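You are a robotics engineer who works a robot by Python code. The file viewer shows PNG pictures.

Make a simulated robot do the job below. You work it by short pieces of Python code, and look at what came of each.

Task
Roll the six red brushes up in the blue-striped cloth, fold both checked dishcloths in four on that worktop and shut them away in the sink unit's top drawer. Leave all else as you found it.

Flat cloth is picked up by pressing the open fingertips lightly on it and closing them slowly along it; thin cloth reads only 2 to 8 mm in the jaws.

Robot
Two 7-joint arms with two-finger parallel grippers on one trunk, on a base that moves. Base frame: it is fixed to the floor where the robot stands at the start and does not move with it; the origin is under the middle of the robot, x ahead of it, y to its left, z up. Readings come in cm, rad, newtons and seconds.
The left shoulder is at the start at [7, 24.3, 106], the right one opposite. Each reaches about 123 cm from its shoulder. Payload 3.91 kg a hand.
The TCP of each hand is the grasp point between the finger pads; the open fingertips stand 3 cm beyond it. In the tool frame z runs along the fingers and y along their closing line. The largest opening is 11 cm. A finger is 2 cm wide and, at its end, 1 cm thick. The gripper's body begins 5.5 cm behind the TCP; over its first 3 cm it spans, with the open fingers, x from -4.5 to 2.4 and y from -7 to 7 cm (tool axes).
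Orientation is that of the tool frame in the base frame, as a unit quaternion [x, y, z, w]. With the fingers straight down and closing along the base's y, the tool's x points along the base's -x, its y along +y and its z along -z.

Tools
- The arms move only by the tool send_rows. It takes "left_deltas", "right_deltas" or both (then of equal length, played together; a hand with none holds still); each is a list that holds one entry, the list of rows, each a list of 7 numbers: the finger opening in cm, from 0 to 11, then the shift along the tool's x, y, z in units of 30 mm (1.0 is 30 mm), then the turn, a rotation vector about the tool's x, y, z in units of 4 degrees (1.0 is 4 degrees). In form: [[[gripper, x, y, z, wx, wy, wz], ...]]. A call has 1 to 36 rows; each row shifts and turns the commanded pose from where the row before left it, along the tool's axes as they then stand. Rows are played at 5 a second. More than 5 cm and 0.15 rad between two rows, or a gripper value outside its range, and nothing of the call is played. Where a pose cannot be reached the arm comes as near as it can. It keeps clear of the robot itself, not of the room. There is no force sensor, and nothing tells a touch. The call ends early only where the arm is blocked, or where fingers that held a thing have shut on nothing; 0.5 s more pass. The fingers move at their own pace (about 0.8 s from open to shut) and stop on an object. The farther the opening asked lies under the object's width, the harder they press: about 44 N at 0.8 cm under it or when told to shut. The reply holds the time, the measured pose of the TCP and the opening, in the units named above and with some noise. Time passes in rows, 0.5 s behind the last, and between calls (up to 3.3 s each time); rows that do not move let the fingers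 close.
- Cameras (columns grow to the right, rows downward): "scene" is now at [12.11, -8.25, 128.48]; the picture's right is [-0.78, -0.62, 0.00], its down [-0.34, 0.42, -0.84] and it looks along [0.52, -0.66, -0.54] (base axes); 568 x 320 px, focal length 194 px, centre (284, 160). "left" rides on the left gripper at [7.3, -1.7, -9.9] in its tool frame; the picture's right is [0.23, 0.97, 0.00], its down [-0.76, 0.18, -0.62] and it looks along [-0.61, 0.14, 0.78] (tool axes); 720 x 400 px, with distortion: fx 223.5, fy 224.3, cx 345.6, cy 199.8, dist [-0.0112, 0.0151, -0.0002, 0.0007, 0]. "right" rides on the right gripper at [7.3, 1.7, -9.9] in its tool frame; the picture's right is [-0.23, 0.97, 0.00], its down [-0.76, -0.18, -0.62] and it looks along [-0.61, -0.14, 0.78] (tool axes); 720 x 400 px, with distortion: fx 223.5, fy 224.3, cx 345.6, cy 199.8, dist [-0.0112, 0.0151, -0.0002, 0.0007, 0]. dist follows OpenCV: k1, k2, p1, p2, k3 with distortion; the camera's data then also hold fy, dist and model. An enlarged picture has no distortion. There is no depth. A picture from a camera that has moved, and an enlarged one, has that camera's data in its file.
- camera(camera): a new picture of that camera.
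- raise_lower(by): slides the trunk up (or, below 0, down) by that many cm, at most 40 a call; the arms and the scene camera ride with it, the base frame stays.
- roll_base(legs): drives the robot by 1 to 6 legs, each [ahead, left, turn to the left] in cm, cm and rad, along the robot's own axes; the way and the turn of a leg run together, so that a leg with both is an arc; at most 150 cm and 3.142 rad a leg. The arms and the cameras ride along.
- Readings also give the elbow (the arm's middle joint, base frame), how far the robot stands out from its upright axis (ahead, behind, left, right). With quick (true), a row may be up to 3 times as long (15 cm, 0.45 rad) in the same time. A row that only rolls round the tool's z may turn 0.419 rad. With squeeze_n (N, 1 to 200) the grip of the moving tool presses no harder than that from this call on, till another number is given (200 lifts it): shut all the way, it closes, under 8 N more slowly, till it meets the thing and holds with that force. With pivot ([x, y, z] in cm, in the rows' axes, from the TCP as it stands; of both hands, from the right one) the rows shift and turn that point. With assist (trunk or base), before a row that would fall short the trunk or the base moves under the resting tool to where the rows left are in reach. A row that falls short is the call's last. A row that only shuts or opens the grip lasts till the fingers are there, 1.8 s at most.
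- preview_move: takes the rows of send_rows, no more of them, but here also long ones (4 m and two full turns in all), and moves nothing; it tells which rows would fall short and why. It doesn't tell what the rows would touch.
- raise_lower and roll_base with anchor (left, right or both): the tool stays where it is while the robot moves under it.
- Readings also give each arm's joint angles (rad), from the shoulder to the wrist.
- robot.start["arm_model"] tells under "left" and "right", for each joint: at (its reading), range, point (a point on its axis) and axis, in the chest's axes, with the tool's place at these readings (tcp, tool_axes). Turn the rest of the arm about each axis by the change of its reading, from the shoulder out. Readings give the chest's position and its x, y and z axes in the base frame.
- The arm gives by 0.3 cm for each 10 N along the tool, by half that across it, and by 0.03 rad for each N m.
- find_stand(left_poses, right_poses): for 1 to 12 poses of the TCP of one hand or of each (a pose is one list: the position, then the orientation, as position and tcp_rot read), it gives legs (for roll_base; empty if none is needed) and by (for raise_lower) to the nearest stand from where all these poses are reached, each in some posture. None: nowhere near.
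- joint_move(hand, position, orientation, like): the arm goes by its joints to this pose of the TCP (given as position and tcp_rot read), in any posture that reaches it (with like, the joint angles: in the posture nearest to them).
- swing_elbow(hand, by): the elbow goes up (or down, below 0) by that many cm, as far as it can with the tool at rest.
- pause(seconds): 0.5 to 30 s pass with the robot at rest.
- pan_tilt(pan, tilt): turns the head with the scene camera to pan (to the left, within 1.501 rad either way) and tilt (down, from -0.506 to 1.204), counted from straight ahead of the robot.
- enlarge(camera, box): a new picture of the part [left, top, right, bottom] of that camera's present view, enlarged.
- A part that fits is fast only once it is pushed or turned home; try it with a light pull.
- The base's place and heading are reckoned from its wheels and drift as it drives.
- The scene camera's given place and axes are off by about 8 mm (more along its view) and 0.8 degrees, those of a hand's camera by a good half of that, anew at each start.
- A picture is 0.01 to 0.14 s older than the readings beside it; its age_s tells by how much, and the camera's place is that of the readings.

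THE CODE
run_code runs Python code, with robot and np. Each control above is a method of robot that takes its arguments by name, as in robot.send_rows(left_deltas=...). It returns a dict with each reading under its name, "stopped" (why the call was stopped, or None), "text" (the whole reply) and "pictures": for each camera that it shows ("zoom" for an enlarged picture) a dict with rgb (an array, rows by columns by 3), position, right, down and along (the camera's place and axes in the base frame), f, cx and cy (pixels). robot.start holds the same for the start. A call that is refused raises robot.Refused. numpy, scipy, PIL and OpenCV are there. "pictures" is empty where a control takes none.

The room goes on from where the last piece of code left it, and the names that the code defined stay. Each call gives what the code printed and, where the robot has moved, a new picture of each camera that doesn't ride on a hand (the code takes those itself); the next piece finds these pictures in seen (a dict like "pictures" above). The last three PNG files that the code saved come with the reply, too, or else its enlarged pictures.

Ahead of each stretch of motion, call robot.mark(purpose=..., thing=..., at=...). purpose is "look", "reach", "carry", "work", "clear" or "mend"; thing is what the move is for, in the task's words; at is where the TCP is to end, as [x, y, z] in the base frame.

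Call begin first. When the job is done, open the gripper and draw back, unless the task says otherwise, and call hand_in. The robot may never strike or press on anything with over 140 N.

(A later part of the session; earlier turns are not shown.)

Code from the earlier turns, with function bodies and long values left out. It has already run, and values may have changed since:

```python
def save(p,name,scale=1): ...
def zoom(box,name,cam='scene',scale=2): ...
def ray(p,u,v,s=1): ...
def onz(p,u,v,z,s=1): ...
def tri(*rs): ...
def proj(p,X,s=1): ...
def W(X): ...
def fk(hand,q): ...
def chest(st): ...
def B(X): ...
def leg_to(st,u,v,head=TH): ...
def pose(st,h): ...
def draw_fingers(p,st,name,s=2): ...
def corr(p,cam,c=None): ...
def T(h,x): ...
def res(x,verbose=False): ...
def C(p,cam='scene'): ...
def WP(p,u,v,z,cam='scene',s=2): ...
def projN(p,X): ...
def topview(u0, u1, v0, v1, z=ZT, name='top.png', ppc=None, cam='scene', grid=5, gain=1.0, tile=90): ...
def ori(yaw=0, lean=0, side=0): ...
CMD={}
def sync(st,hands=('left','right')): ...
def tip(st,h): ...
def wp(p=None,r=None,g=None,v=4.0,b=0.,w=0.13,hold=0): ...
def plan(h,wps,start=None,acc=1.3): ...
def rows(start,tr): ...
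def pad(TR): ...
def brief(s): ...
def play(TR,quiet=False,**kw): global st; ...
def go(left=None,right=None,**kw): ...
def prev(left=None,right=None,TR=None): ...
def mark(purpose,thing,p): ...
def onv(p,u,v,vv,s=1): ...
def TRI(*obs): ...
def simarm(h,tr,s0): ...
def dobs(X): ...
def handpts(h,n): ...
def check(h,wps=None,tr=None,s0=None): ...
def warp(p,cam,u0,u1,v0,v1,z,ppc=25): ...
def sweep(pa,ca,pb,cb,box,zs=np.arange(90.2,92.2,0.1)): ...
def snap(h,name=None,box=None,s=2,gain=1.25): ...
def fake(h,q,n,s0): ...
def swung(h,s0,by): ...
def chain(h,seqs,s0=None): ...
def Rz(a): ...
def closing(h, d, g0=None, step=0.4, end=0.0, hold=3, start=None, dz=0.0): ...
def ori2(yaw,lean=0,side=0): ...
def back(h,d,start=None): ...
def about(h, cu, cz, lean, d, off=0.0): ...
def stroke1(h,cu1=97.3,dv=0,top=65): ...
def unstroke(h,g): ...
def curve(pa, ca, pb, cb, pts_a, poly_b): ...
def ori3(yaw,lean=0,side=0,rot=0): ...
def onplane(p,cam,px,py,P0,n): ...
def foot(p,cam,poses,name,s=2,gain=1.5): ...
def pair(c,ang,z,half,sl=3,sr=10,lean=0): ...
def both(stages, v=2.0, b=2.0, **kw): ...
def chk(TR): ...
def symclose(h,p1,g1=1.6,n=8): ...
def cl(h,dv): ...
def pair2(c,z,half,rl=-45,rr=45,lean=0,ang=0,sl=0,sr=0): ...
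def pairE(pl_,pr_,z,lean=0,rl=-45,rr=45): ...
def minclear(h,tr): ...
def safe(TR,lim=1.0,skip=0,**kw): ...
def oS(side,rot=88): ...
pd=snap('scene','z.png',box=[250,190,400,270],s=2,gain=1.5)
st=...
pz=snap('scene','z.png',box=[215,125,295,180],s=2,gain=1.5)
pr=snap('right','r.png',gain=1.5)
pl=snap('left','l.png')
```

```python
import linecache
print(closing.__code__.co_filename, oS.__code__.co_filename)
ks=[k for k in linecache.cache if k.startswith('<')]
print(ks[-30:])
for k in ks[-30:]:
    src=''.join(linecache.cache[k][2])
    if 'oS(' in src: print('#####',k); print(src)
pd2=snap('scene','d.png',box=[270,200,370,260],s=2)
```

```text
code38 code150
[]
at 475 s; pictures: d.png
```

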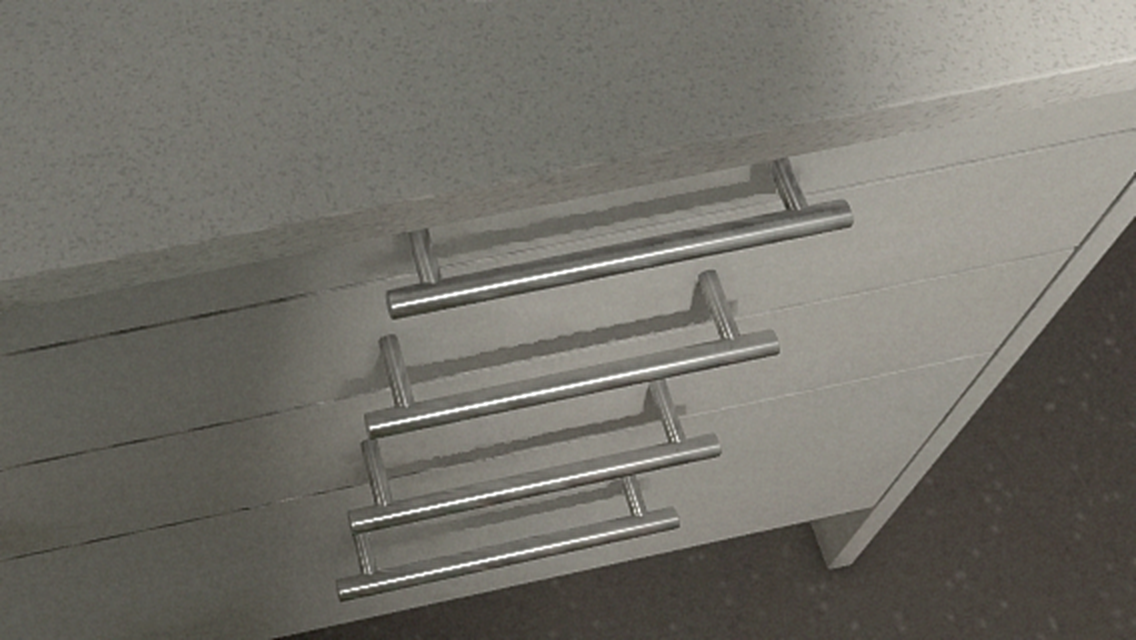

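```python
ks=[k for k in linecache.cache if k.startswith('code')]
print(ks[-20:])
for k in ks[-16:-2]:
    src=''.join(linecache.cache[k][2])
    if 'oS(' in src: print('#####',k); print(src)
print(W(pd['position']),W(pd2['position']))
print(TRI(('scene',pd,417,235),('scene',pd2,390,304)))
print(TRI(('scene',pd,772,168),('scene',pd2,851,212)))
for z in (78,80,82): print(z,WP(pd2,390,304,z),WP(pd2,851,212,z))
```

```text
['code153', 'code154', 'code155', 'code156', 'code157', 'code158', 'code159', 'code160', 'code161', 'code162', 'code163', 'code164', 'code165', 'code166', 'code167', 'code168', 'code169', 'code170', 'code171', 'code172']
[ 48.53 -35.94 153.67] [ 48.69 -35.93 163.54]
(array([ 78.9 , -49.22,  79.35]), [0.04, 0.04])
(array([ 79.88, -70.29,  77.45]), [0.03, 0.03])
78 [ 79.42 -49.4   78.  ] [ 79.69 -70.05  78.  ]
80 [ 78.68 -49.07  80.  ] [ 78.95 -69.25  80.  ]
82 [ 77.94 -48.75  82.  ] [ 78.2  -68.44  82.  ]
at 475 s; pictures: none, as the robot has not moved
```

```python
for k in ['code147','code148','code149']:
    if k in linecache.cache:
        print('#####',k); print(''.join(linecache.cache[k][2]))
pl=snap('left','l.png',box=[300,60,520,200],gain=1.6)
```

```text
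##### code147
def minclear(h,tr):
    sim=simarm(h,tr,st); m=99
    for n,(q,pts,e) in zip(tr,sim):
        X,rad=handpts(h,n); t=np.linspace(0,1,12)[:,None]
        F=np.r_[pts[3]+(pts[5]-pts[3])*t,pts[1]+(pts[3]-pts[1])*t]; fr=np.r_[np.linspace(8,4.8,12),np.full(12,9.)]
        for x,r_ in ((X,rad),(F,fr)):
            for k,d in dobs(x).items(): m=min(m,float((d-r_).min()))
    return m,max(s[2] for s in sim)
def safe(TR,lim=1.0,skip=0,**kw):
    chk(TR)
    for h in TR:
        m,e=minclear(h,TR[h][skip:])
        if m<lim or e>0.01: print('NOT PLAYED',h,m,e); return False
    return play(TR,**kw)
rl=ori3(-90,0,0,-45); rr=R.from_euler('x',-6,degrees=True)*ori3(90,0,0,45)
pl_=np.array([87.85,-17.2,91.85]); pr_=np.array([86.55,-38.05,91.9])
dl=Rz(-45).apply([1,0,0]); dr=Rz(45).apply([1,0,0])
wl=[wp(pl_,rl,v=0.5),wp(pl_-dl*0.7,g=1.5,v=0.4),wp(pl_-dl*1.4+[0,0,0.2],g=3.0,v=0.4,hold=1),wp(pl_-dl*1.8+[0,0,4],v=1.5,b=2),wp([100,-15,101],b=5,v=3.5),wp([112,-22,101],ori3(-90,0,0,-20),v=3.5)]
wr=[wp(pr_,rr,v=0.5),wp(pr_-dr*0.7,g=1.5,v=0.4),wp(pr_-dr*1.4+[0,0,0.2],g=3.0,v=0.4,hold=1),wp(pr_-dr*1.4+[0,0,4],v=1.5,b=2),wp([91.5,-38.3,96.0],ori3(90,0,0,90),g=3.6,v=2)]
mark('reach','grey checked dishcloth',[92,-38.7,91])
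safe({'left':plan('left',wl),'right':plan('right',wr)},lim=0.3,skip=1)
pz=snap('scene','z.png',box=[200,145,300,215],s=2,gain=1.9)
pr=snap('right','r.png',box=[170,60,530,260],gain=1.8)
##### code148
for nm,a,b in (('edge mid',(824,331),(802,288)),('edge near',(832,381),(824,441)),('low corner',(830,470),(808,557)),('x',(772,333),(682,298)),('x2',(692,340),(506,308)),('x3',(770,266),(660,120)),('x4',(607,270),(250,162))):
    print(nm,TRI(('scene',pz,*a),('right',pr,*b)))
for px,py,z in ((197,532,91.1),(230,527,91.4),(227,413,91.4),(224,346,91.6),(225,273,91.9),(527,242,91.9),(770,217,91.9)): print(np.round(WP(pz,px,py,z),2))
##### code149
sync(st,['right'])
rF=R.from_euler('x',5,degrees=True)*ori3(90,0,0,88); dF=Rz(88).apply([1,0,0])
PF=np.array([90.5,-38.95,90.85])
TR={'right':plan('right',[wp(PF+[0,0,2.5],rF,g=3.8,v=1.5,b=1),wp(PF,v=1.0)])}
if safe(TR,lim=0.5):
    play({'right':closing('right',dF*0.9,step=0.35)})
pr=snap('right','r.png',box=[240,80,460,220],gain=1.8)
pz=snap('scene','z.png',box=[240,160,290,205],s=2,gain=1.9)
at 475 s; pictures: l.png
```

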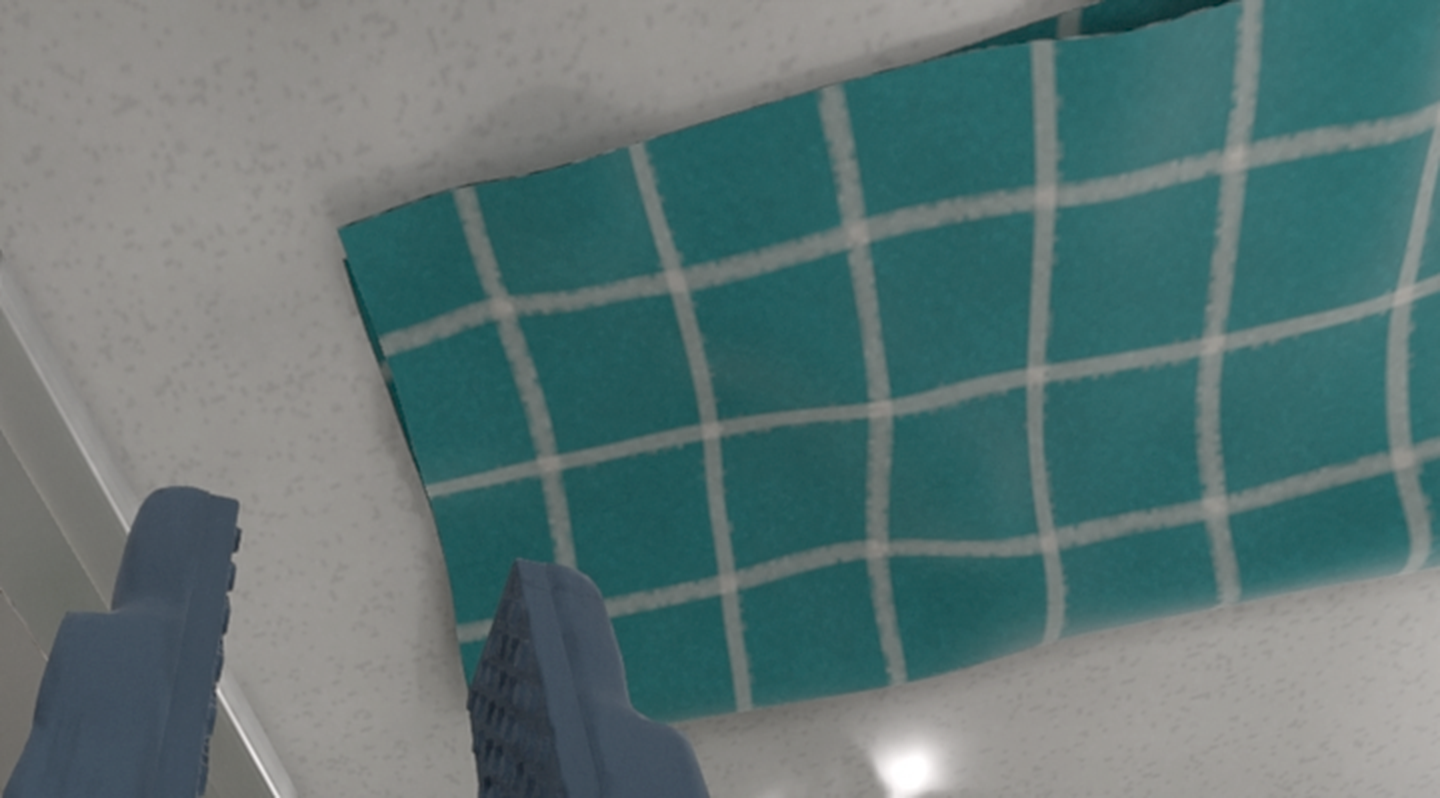

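```python
angT=-95.5; dF=Rz(angT).apply([1,0,0])
oT=lambda lean,rot=angT: ori3(-90,-lean,0,rot)   # lean>0: wrist toward the right (direction of travel)
E=np.array([118.0,-18.25,90.85]); PF=E+dF*1.5; S0=PF+dF*1.62
arc=lambda s,z: np.r_[(S0+dF*s)[:2],z]
w1=[wp(PF+[0,0,2.5],oT(-5),g=3.8,v=2.5,b=1.5),wp(PF,v=1.0)]
w2=[wp(arc(1.1,94.8),oT(2),v=1.3,b=2),wp(arc(4.8,98.6),oT(12),v=1.5,b=2),wp(arc(9.8,99.8),oT(24),v=1.5,b=2),wp(arc(14.5,98.3),oT(35),v=1.4,b=2),wp(arc(18.0,95.2),oT(44),v=1.3,b=1.5),wp(arc(19.0,92.9),oT(48),v=1.0)]
w3=[wp(arc(20.6,94.0),v=1),wp(arc(24.6,95.6),v=1,b=1.5),wp(arc(24,102),oT(25))]
print(arc(19,92.9))
check('left',w1); check('left',w1+w2); check('left',w1+w2+w3)
tr=plan('left',[dict(w,v=4.5) for w in w1+w2+w3]); print(len(tr))
print(robot.preview_move(left_deltas=[rows(CMD['left'],tr)])['text'])
for lean in (60,70):
    wr=[wp([108,-41,110],ori3(90,0,0,-30),b=8,v=4.5),wp([80,-43,109],ori3(90,20,0,-5),b=10,v=4.5),wp([68,-56,95],ori3(90,45,0,0),b=6,v=4.5),wp([71,-60,83],ori3(90,lean,0,0),v=4,g=4.5)]
    check('right',wr)
    w4=wr+[wp([80,-60,79]),wp([58,-60,79])]
    check('right',w4)
    tr=plan('right',w4); print(len(tr))
    print(robot.preview_move(right_deltas=[rows(CMD['right'],tr[1::2]+[tr[-1]])])['text'])
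```

```text
[115.88 -40.27  92.9 ]
left 9 rows; end elbow [ 86.95  17.23 132.63] q [ 1.36  0.58 -1.83  1.46  1.49 -1.12 -2.34] maxerr 0.0001 {}
left 32 rows; end elbow [ 93.77 -17.98 133.73] q [ 1.43 -0.1  -2.13  1.07  1.34 -1.79 -2.  ] maxerr 0.0001 {}
left 45 rows; end elbow [ 95.15 -10.78 139.07] q [ 1.51  0.04 -1.91  1.28  1.43 -1.63 -1.97] maxerr 0.0001 {}
26
left hand would fall short: row 12, 13, 14, 15, 16, 17, 18, 19, 20, 21 (row 12: the arm would meet the other arm; short by 2.6 cm and 0.105 rad; the last pose is in reach with the trunk moved by -35.0 cm; with assist the robot looks for a place from which the rows are in reach)
right 20 rows; end elbow [ 72.79 -96.22 121.52] q [ 1.03  0.82 -2.57  2.28 -0.68 -1.73  0.7 ] maxerr 0.19 {'hand-jug': 5.3, 'hand-spout': 5.0}
right 33 rows; end elbow [ 66.52 -94.76 112.84] q [ 0.76  0.78 -2.57  2.22 -0.86 -1.89  0.7 ] maxerr 0.19 {'hand-jug': 3.4, 'hand-spout': 5.0}
33
right hand would fall short: row 6, 7, 8, 9, 10, 11, 12 (row 6: joint 4 at its end (1 is at the shoulder); short by 6.3 cm and 0.122 rad; another posture of the arm reaches the last pose; with assist the robot looks for a place from which the rows are in reach)
right 21 rows; end elbow [ 72.45 -94.82 118.85] q [ 0.97  0.78 -2.56  2.21 -0.83 -1.86  0.71] maxerr 0.1934 {'hand-jug': 5.3, 'hand-spout': 5.0}
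right 34 rows; end elbow [ 65.86 -93.17 110.56] q [ 0.71  0.74 -2.56  2.13 -1.   -2.01  0.69] maxerr 0.1934 {'hand-jug': 3.8, 'hand-spout': 5.0}
34
right hand would fall short: row 6, 7, 8, 9, 10, 11, 12 (row 6: joint 4 at its end (1 is at the shoulder); short by 4.2 cm and 0.087 rad; another posture of the arm reaches the last pose; with assist the robot looks for a place from which the rows are in reach)
at 475 s; pictures: scene
```

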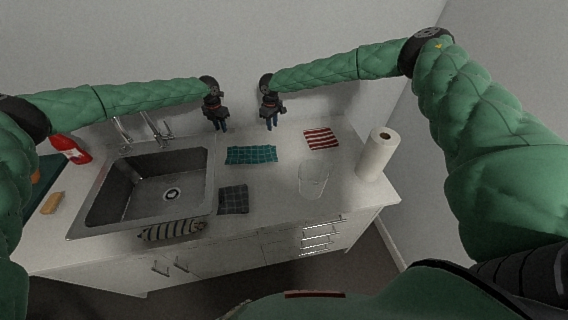

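```python
wr=[wp([100,-37,101],ori3(90,0,0,-15),b=8,v=4.5,g=4.5),wp([75,-39,96],ori3(90,0,0,0),b=6,v=4.5),wp([70,-48,85],ori3(90,18,0,0),b=5,v=4),wp([70,-60,83.5],ori3(90,58,0,0),v=4)]
tr=plan('right',wr); sim=check('right',tr=tr)
for n,s in zip(tr,sim): print(np.round(n['p'],1),np.round(s[0],2),np.round(s[1][3],0))
w4=wr+[wp([80,-60,79],ori3(90,62,0,0)),wp([54,-60,79])]
check('right',w4)
tr=plan('right',w4); print(len(tr))
print(robot.preview_move(right_deltas=[rows(CMD['right'],tr[:36] if len(tr)<=36 else tr[:20]+tr[20::2]+[tr[-1]])])['text'])
```

```text
right 22 rows; end elbow [ 72.33 -96.76 121.8 ] q [ 1.03  0.84 -2.57  2.31 -0.67 -1.72  0.69] maxerr 0.0086 {'hand-jug': 5.1, 'hand-spout': 5.1, 'arm-roll': 6.0}
[119.  -42.2 103.5] [ 1.63  0.47 -1.99  1.52  1.65 -1.17  0.25] [ 91. -79. 145.]
[116.5 -41.5 103.2] [ 1.64  0.49 -2.    1.58  1.63 -1.16  0.23] [ 91. -80. 145.]
[112.7 -40.5 102.7] [ 1.64  0.5  -2.01  1.67  1.59 -1.15  0.21] [ 91. -81. 146.]
[108.5 -39.3 102.1] [ 1.65  0.51 -2.03  1.77  1.55 -1.14  0.19] [ 90. -81. 146.]
[104.3 -38.3 101.5] [ 1.65  0.51 -2.04  1.86  1.51 -1.13  0.16] [ 90. -81. 146.]
[100.  -37.7 100.9] [ 1.65  0.51 -2.06  1.94  1.46 -1.12  0.14] [ 90. -81. 146.]
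[ 95.7 -37.5 100.1] [ 1.64  0.51 -2.08  2.03  1.4  -1.11  0.19] [ 90. -82. 146.]
[ 91.4 -37.7  99.3] [ 1.64  0.52 -2.11  2.11  1.34 -1.11  0.24] [ 90. -82. 145.]
[ 87.1 -38.   98.4] [ 1.62  0.52 -2.13  2.19  1.27 -1.11  0.29] [ 90. -82. 144.]
[ 82.8 -38.4  97.6] [ 1.6   0.52 -2.15  2.26  1.2  -1.12  0.34] [ 90. -82. 143.]
[ 78.6 -38.9  96.5] [ 1.58  0.51 -2.18  2.33  1.12 -1.13  0.39] [ 90. -82. 142.]
[ 75.2 -40.2  94.6] [ 1.54  0.51 -2.23  2.38  0.99 -1.16  0.44] [ 90. -82. 140.]
[ 73.3 -42.2  92.1] [ 1.48  0.53 -2.29  2.41  0.79 -1.21  0.54] [ 89. -83. 137.]
[ 72.  -44.4  89.4] [ 1.42  0.55 -2.35  2.43  0.6  -1.26  0.6 ] [ 88. -84. 134.]
[ 70.8 -46.9  86.8] [ 1.36  0.58 -2.42  2.43  0.42 -1.32  0.65] [ 87. -85. 131.]
[ 70.3 -49.4  85.3] [ 1.31  0.61 -2.48  2.43  0.23 -1.39  0.69] [ 85. -87. 129.]
[ 70.  -51.3  84.7] [ 1.27  0.63 -2.53  2.43  0.05 -1.48  0.73] [ 84. -88. 128.]
[ 70.  -53.4  84.3] [ 1.22  0.67 -2.57  2.42 -0.13 -1.57  0.74] [ 82. -90. 126.]
[ 70.  -55.6  84. ] [ 1.15  0.73 -2.57  2.39 -0.32 -1.63  0.71] [ 78. -93. 124.]
[ 70.  -57.7  83.8] [ 1.09  0.79 -2.57  2.36 -0.49 -1.68  0.69] [ 75. -95. 123.]
[ 70.  -59.2  83.6] [ 1.05  0.82 -2.57  2.33 -0.61 -1.7   0.69] [ 73. -96. 122.]
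[ 70.  -60.   83.5] [ 1.03  0.84 -2.57  2.31 -0.67 -1.72  0.69] [ 72. -97. 122.]
right 36 rows; end elbow [ 64.04 -94.25 110.42] q [ 0.67  0.77 -2.57  2.19 -0.95 -1.96  0.68] maxerr 0.0086 {'hand-jug': 3.4, 'hand-spout': 5.1, 'arm-roll': 6.0}
36
every row is in reach
at 475 s; pictures: scene
```

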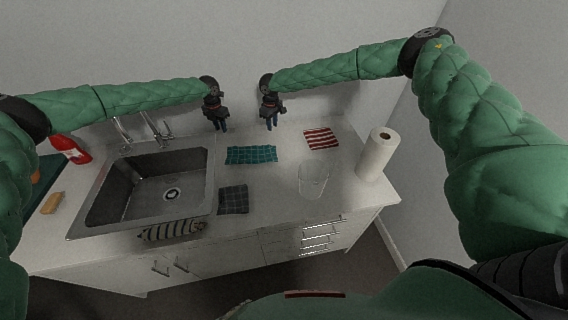

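```python
foot(pl,'left',[(PF+[0,0,0.4],oT(-5),3.8)],'f.png')
pz=snap('scene','z.png',box=[215,135,290,175],s=2,gain=1.5)
foot(pz,'scene',[(PF+[0,0,0.4],oT(-5),3.8)],'f2.png')
```

```text
at 475 s; pictures: f.png, z.png, f2.png
```

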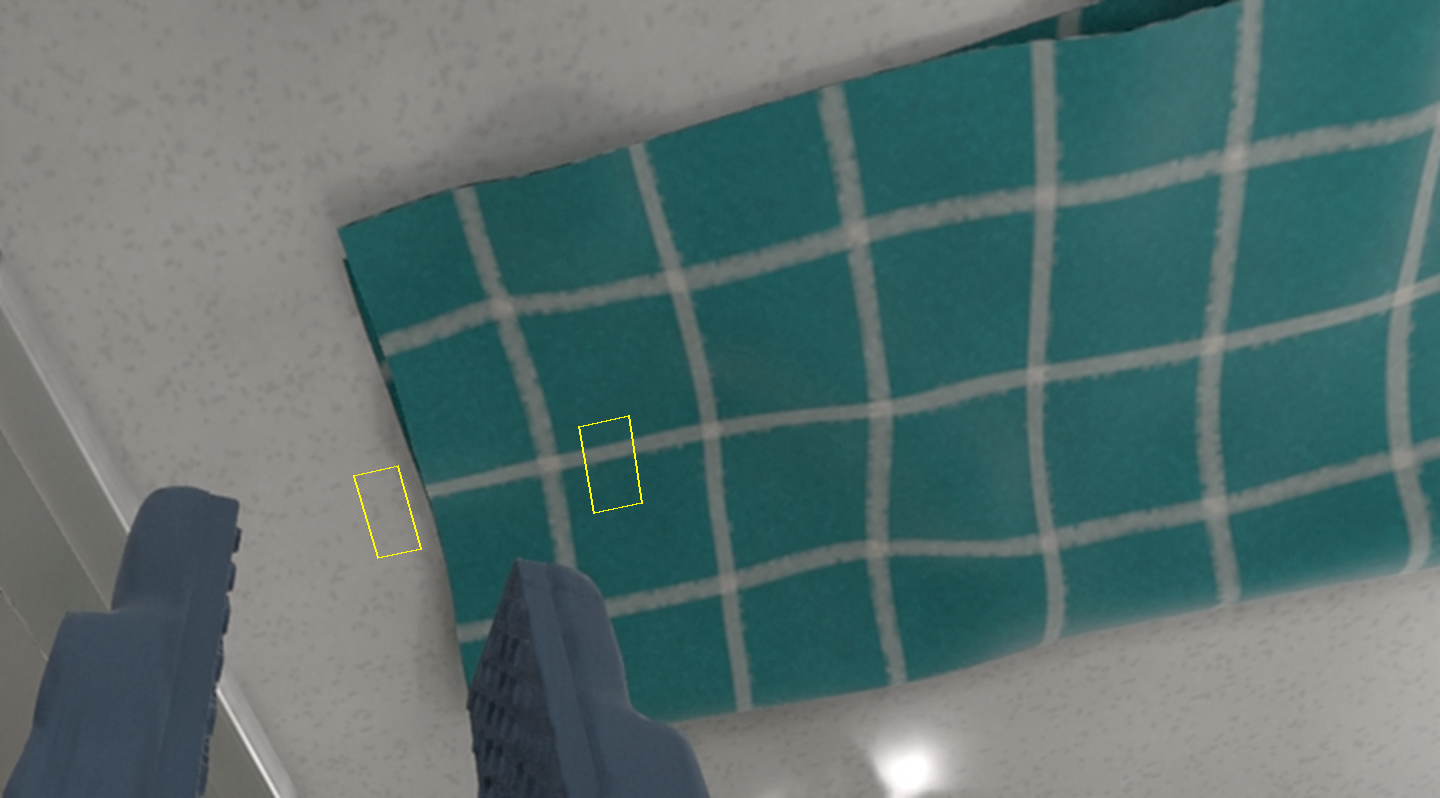

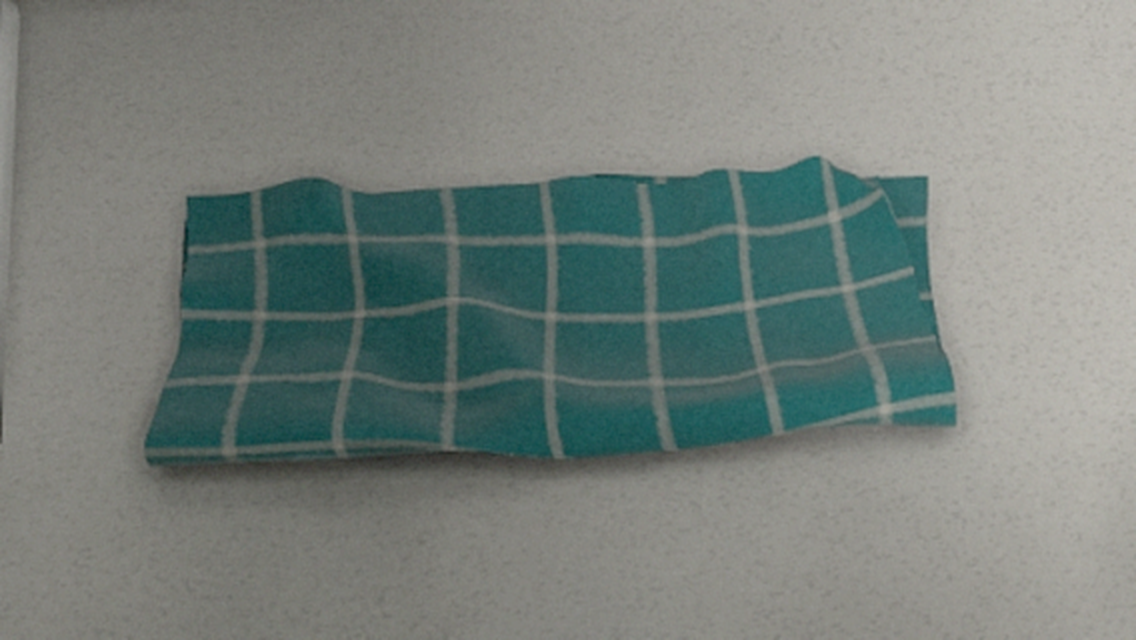

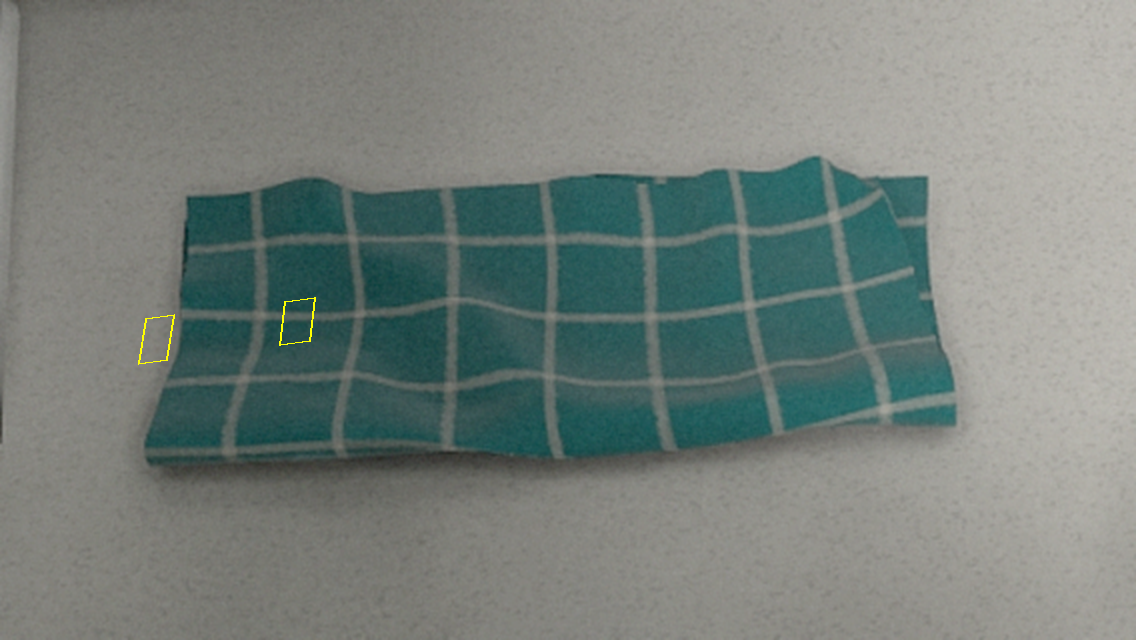

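```python
w1=[wp(PF+[0,0,2.8],oT(-5),g=3.8,v=1.0,b=1.5),wp(PF,v=0.6)]
TR={'left':plan('left',w1),'right':plan('right',wr)}
print({h:len(t) for h,t in TR.items()})
mark('reach','teal checked dishcloth',PF)
if safe(TR):
    play({'left':closing('left',dF*0.9,step=0.35)})
pl=snap('left','l.png',box=[260,80,480,220],gain=1.7)
pr=snap('right','r.png',gain=1.4)
pz=snap('scene','z.png',box=[215,125,290,175],s=2,gain=1.5)
```

```text
{'left': 17, 'right': 22}
left 17 rows; end elbow [ 86.95  17.23 132.63] q [ 1.36  0.58 -1.83  1.46  1.49 -1.12 -2.34] maxerr 0.0001 {}
right 22 rows; end elbow [ 72.33 -96.76 121.8 ] q [ 1.03  0.84 -2.57  2.31 -0.67 -1.72  0.69] maxerr 0.0086 {'hand-jug': 5.1, 'hand-spout': 5.1, 'arm-roll': 6.0}
left tip [117.88 -19.88  91.29] cmd [117.86 -19.74  90.85] g 3.78 elbow [ 86.26  16.3  133.1 ] q [1.358, 0.571, -1.824, 1.442, 1.484, -1.122, -2.337]
right tip [ 70.01 -60.14  83.44] cmd [ 70.  -60.   83.5] g 4.51 elbow [  59.93 -102.87  119.4 ] q [0.731, 1.014, -2.18, 2.292, -0.771, -1.532, 0.48]
t 480.8 stopped None
left tip [117.74 -21.61  91.21] cmd [117.7  -21.36  90.85] g 0.55 elbow [ 86.64  15.38 132.7 ] q [1.351, 0.552, -1.817, 1.44, 1.48, -1.124, -2.323]
right tip [ 70.   -60.16  83.44] cmd [ 70.  -60.   83.5] g 4.51 elbow [  59.93 -102.87  119.4 ] q [0.731, 1.014, -2.18, 2.292, -0.771, -1.534, 0.48]
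t 483.5 stopped None
at 484 s; pictures: scene, l.png, r.png, z.png
```

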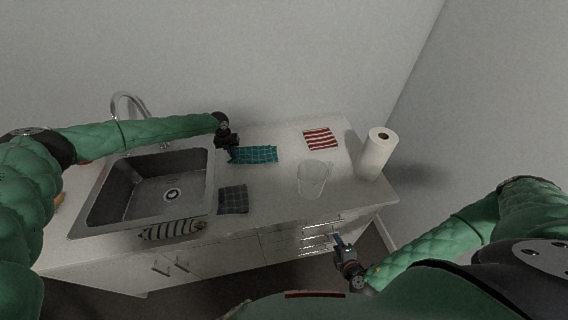

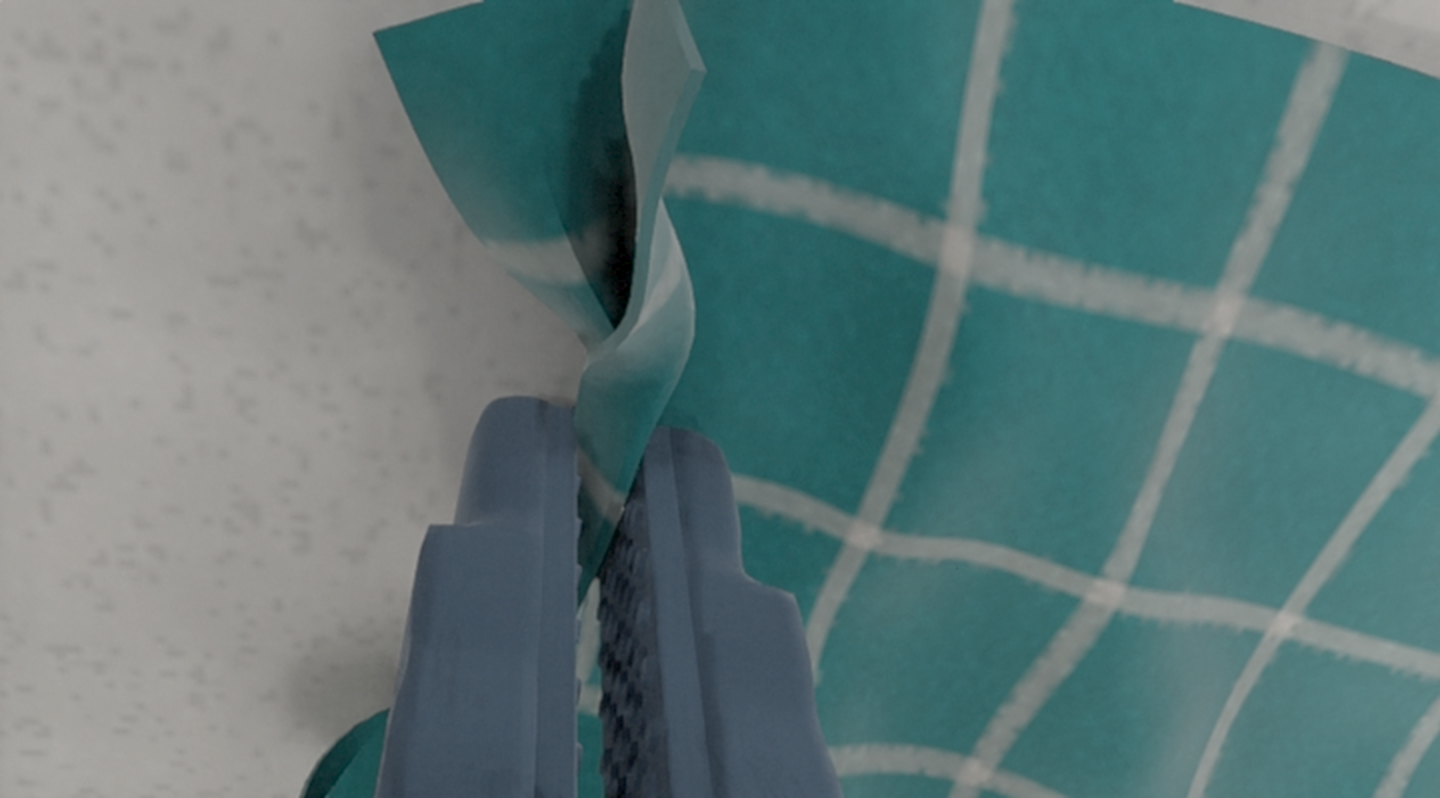

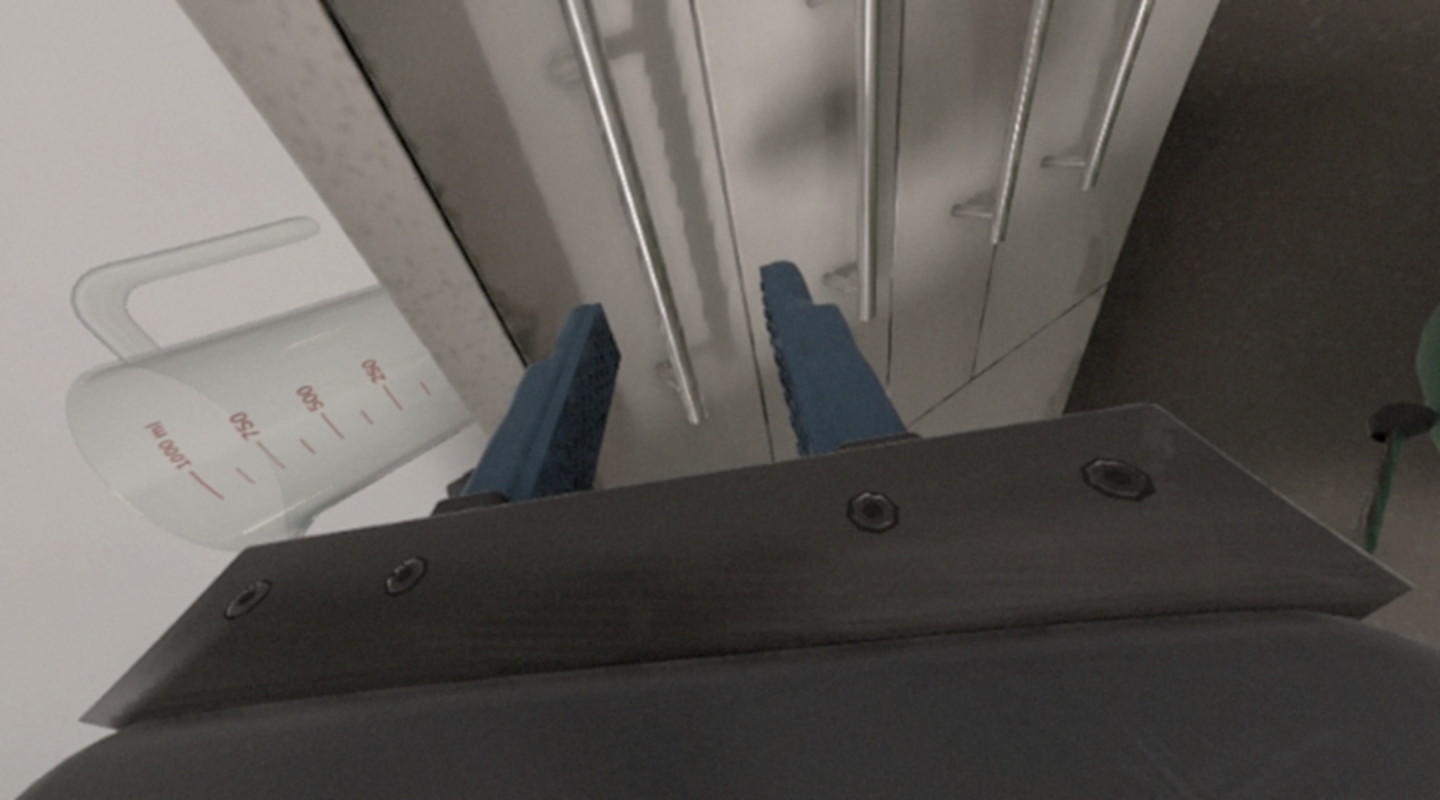

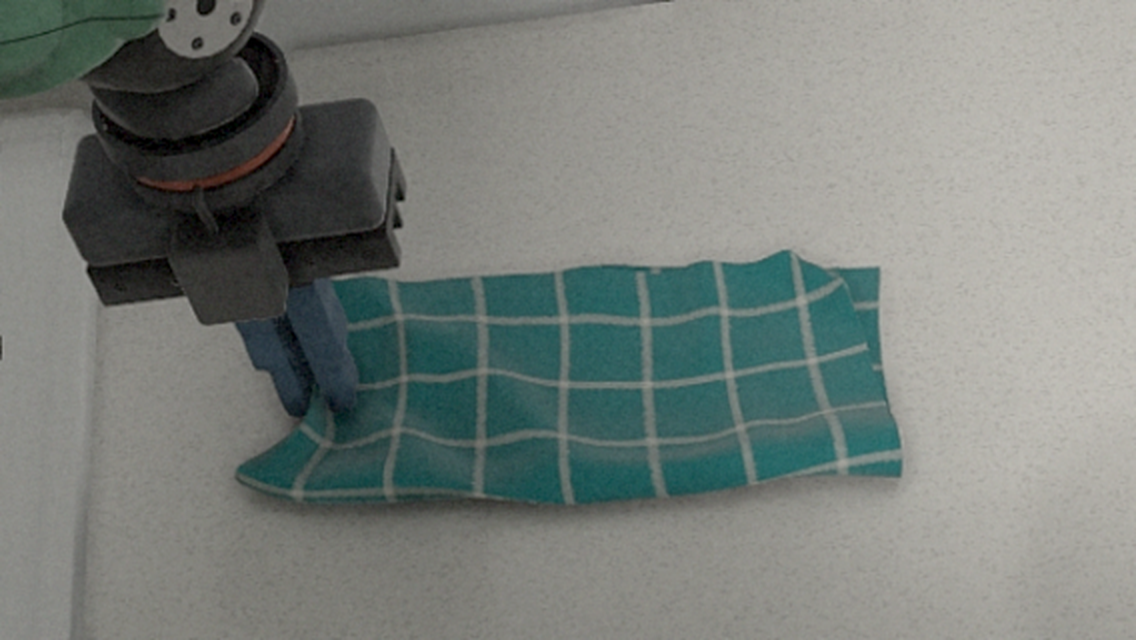

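```python
mark('work','teal checked dishcloth',arc(19,92.9))
safe({'left':plan('left',w2[:2]+[dict(w2[2],b=0)])})
pl=snap('left','l.png',box=[190,40,550,260],gain=1.7)
pz=snap('scene','z.png',box=[215,120,300,175],s=2,gain=1.5)
```

```text
left 12 rows; end elbow [ 93.46   0.86 139.81] q [ 1.52  0.26 -1.96  1.41  1.38 -1.54 -2.04] maxerr 0.0001 {}
left tip [116.74 -31.21  99.98] cmd [116.76 -31.11  99.8 ] g 0.57 elbow [ 93.08   0.94 140.1 ] q [1.52, 0.265, -1.951, 1.424, 1.372, -1.539, -2.025]
right tip [ 70.   -60.17  83.42] cmd [ 70.  -60.   83.5] g 4.51 elbow [  59.99 -102.74  119.4 ] q [0.73, 1.011, -2.18, 2.29, -0.773, -1.538, 0.478]
t 487.1 stopped None
at 487 s; pictures: scene, l.png, z.png
```

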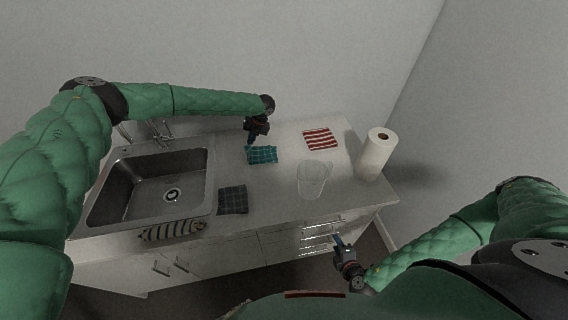

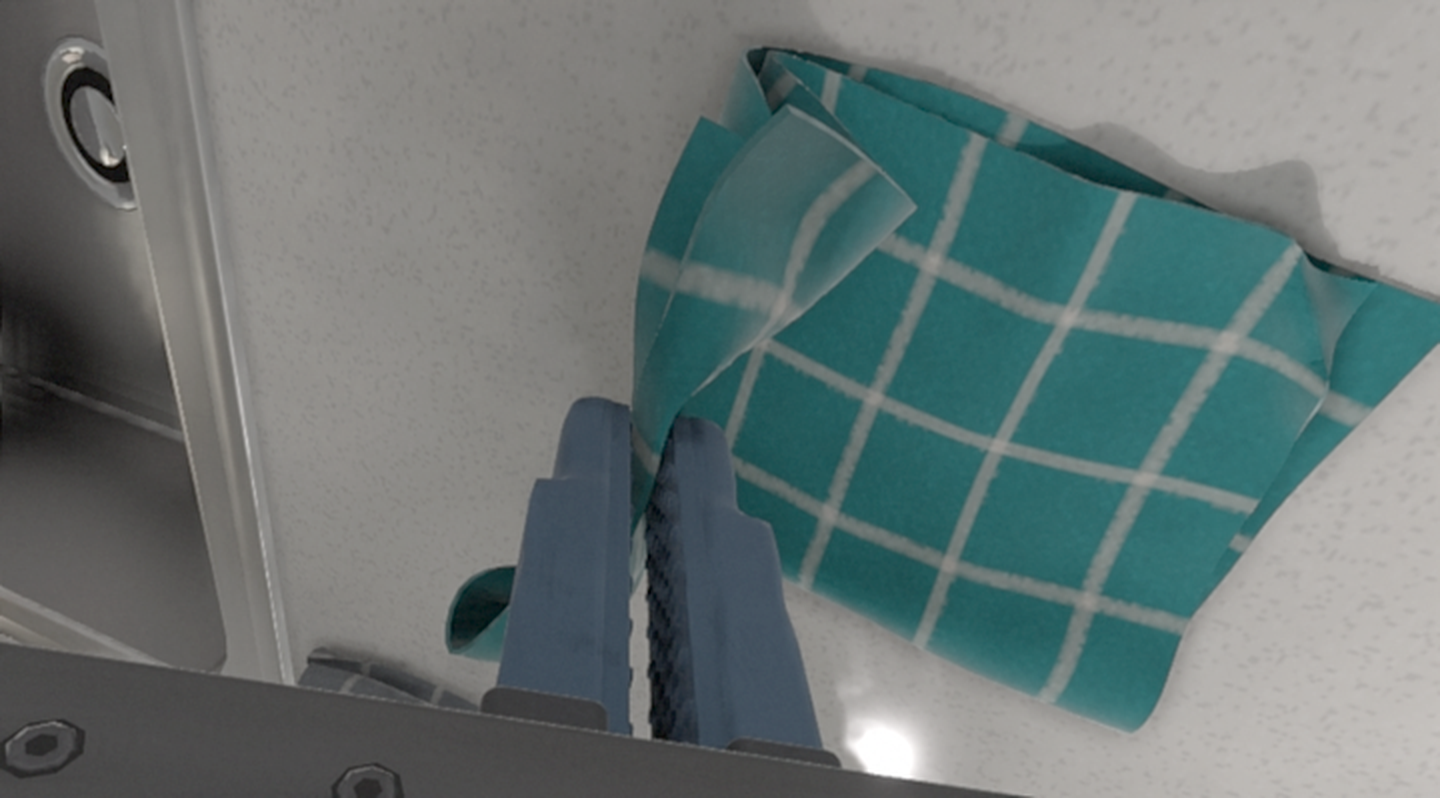

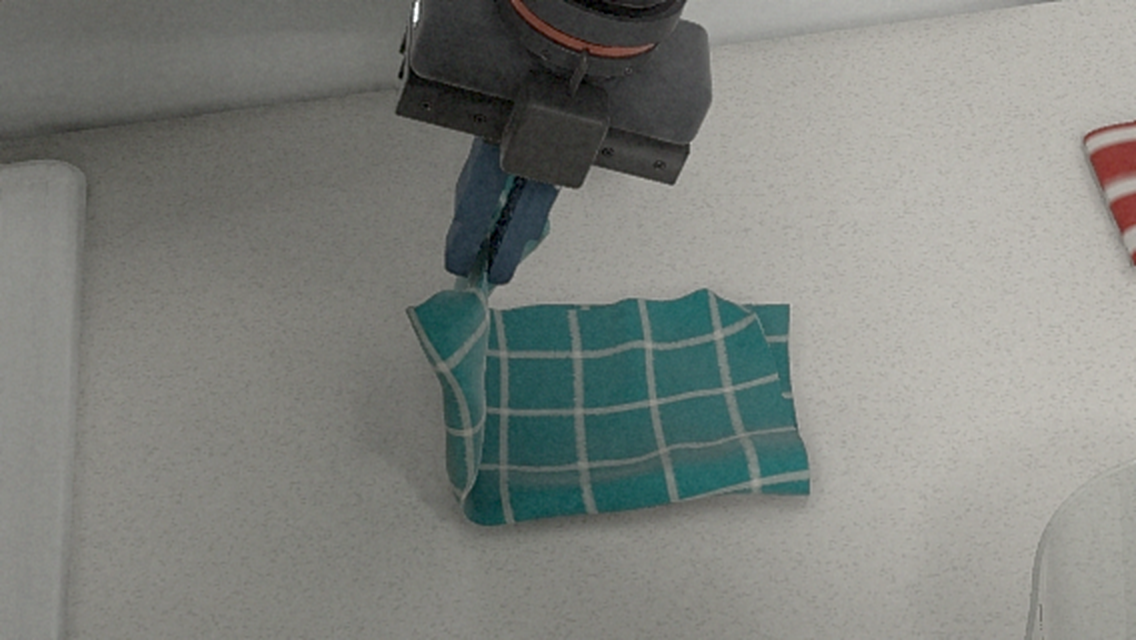

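```python
safe({'left':plan('left',[wp(arc(14.8,98.6),oT(33),v=1.4,b=2),wp(arc(18.8,95.6),oT(42),v=1.3)])})
pl=snap('left','l.png',box=[220,60,520,240],gain=1.7)
pz=snap('scene','z.png',box=[240,130,300,175],s=2,gain=1.5)
```

```text
left 9 rows; end elbow [ 93.98 -15.02 136.09] q [ 1.45 -0.04 -2.07  1.15  1.35 -1.74 -2.  ] maxerr 0.0001 {}
left tip [115.91 -40.12  95.86] cmd [115.9  -40.07  95.6 ] g 0.55 elbow [ 93.69 -14.83 136.6 ] q [1.464, -0.033, -2.073, 1.162, 1.351, -1.733, -1.986]
right tip [ 70.02 -60.15  83.44] cmd [ 70.  -60.   83.5] g 4.51 elbow [  60.08 -102.7   119.3 ] q [0.73, 1.009, -2.18, 2.293, -0.771, -1.541, 0.473]
t 489.4 stopped None
at 489 s; pictures: scene, l.png, z.png
```

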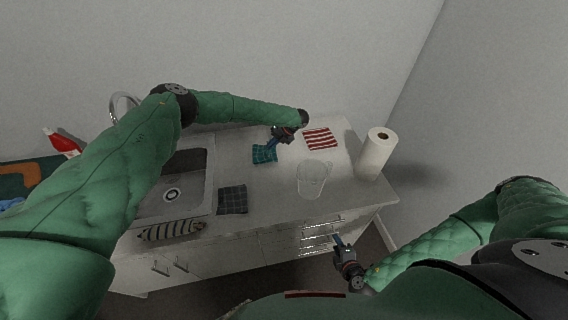

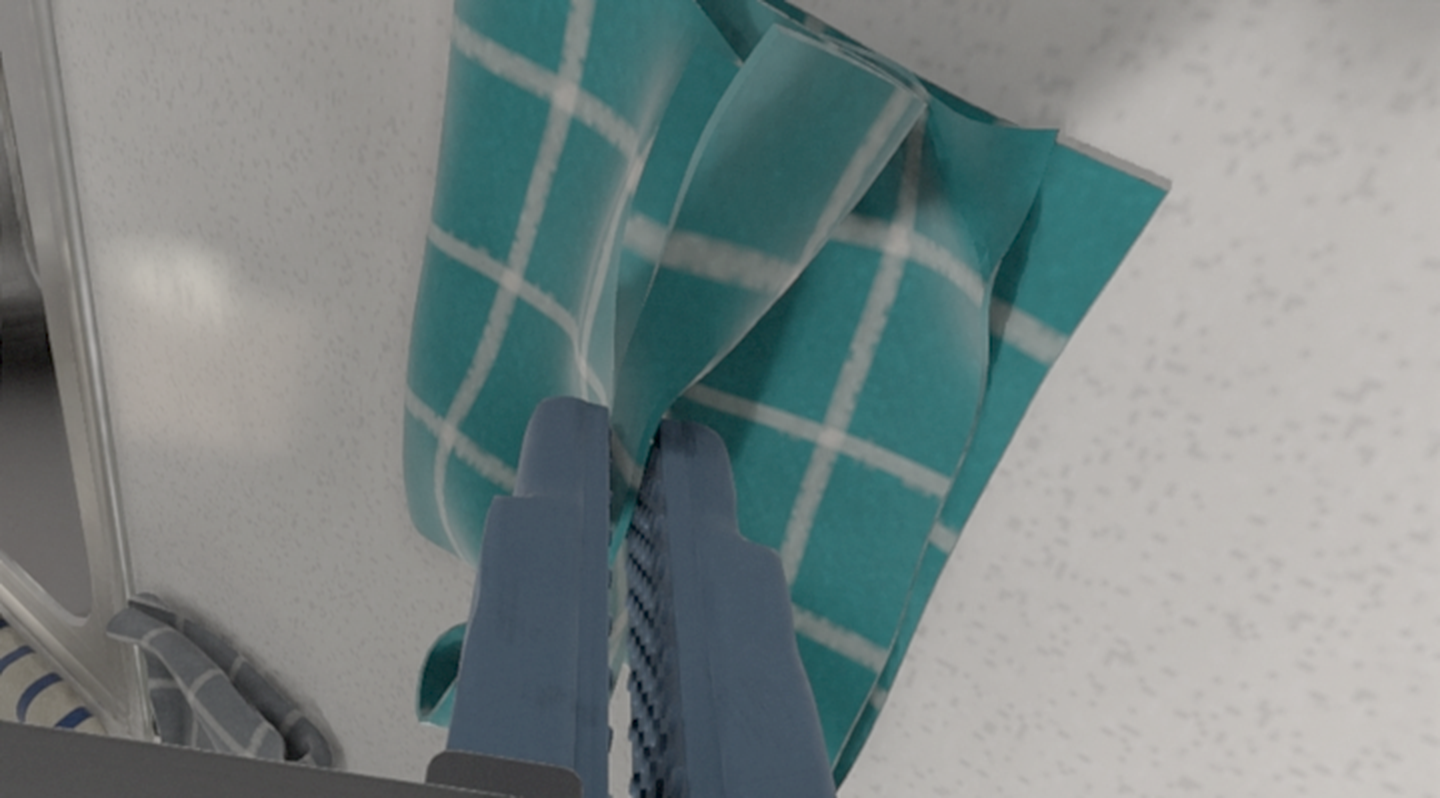

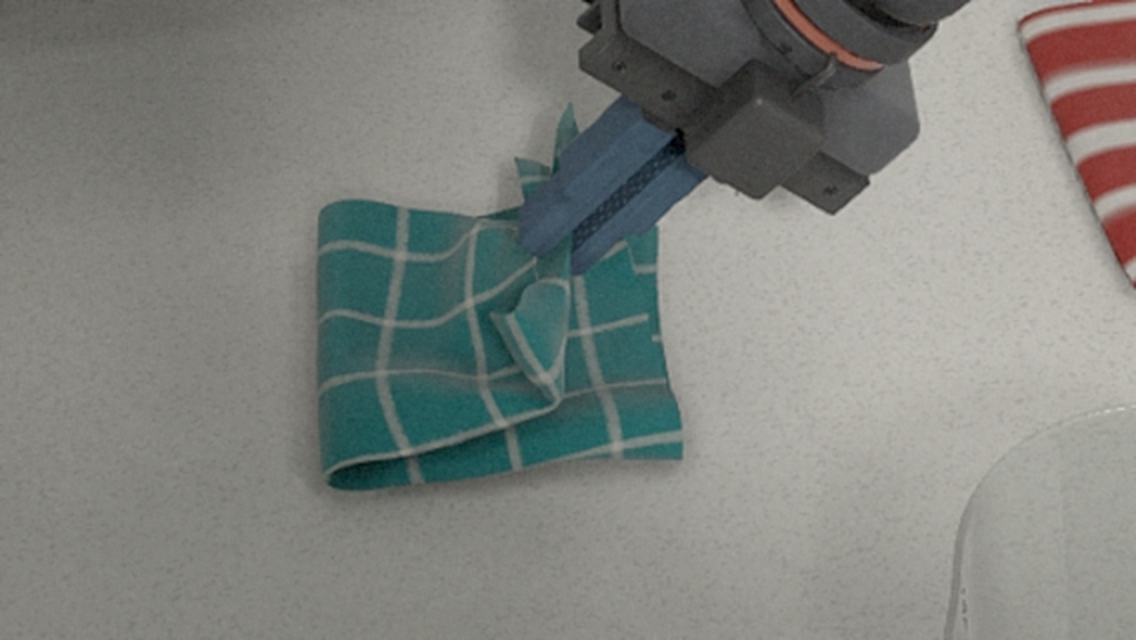

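```python
safe({'left':plan('left',[wp(arc(19.2,92.9),oT(49),v=1.0)])})
pl=snap('left','l.png',box=[220,40,540,240],gain=1.7)
pz=snap('scene','z.png',box=[240,130,300,175],s=2,gain=1.5)
```

```text
left 4 rows; end elbow [ 93.09 -19.12 133.72] q [ 1.41 -0.11 -2.14  1.04  1.33 -1.79 -2.01] maxerr 0.0001 {}
left tip [115.88 -40.49  93.13] cmd [115.86 -40.47  92.9 ] g 0.55 elbow [ 92.71 -18.71 133.8 ] q [1.415, -0.108, -2.131, 1.051, 1.318, -1.792, -2.0]
right tip [ 70.   -60.15  83.43] cmd [ 70.  -60.   83.5] g 4.51 elbow [  60.04 -102.61  119.2 ] q [0.73, 1.009, -2.18, 2.293, -0.77, -1.541, 0.473]
t 490.8 stopped None
at 491 s; pictures: scene, l.png, z.png
```

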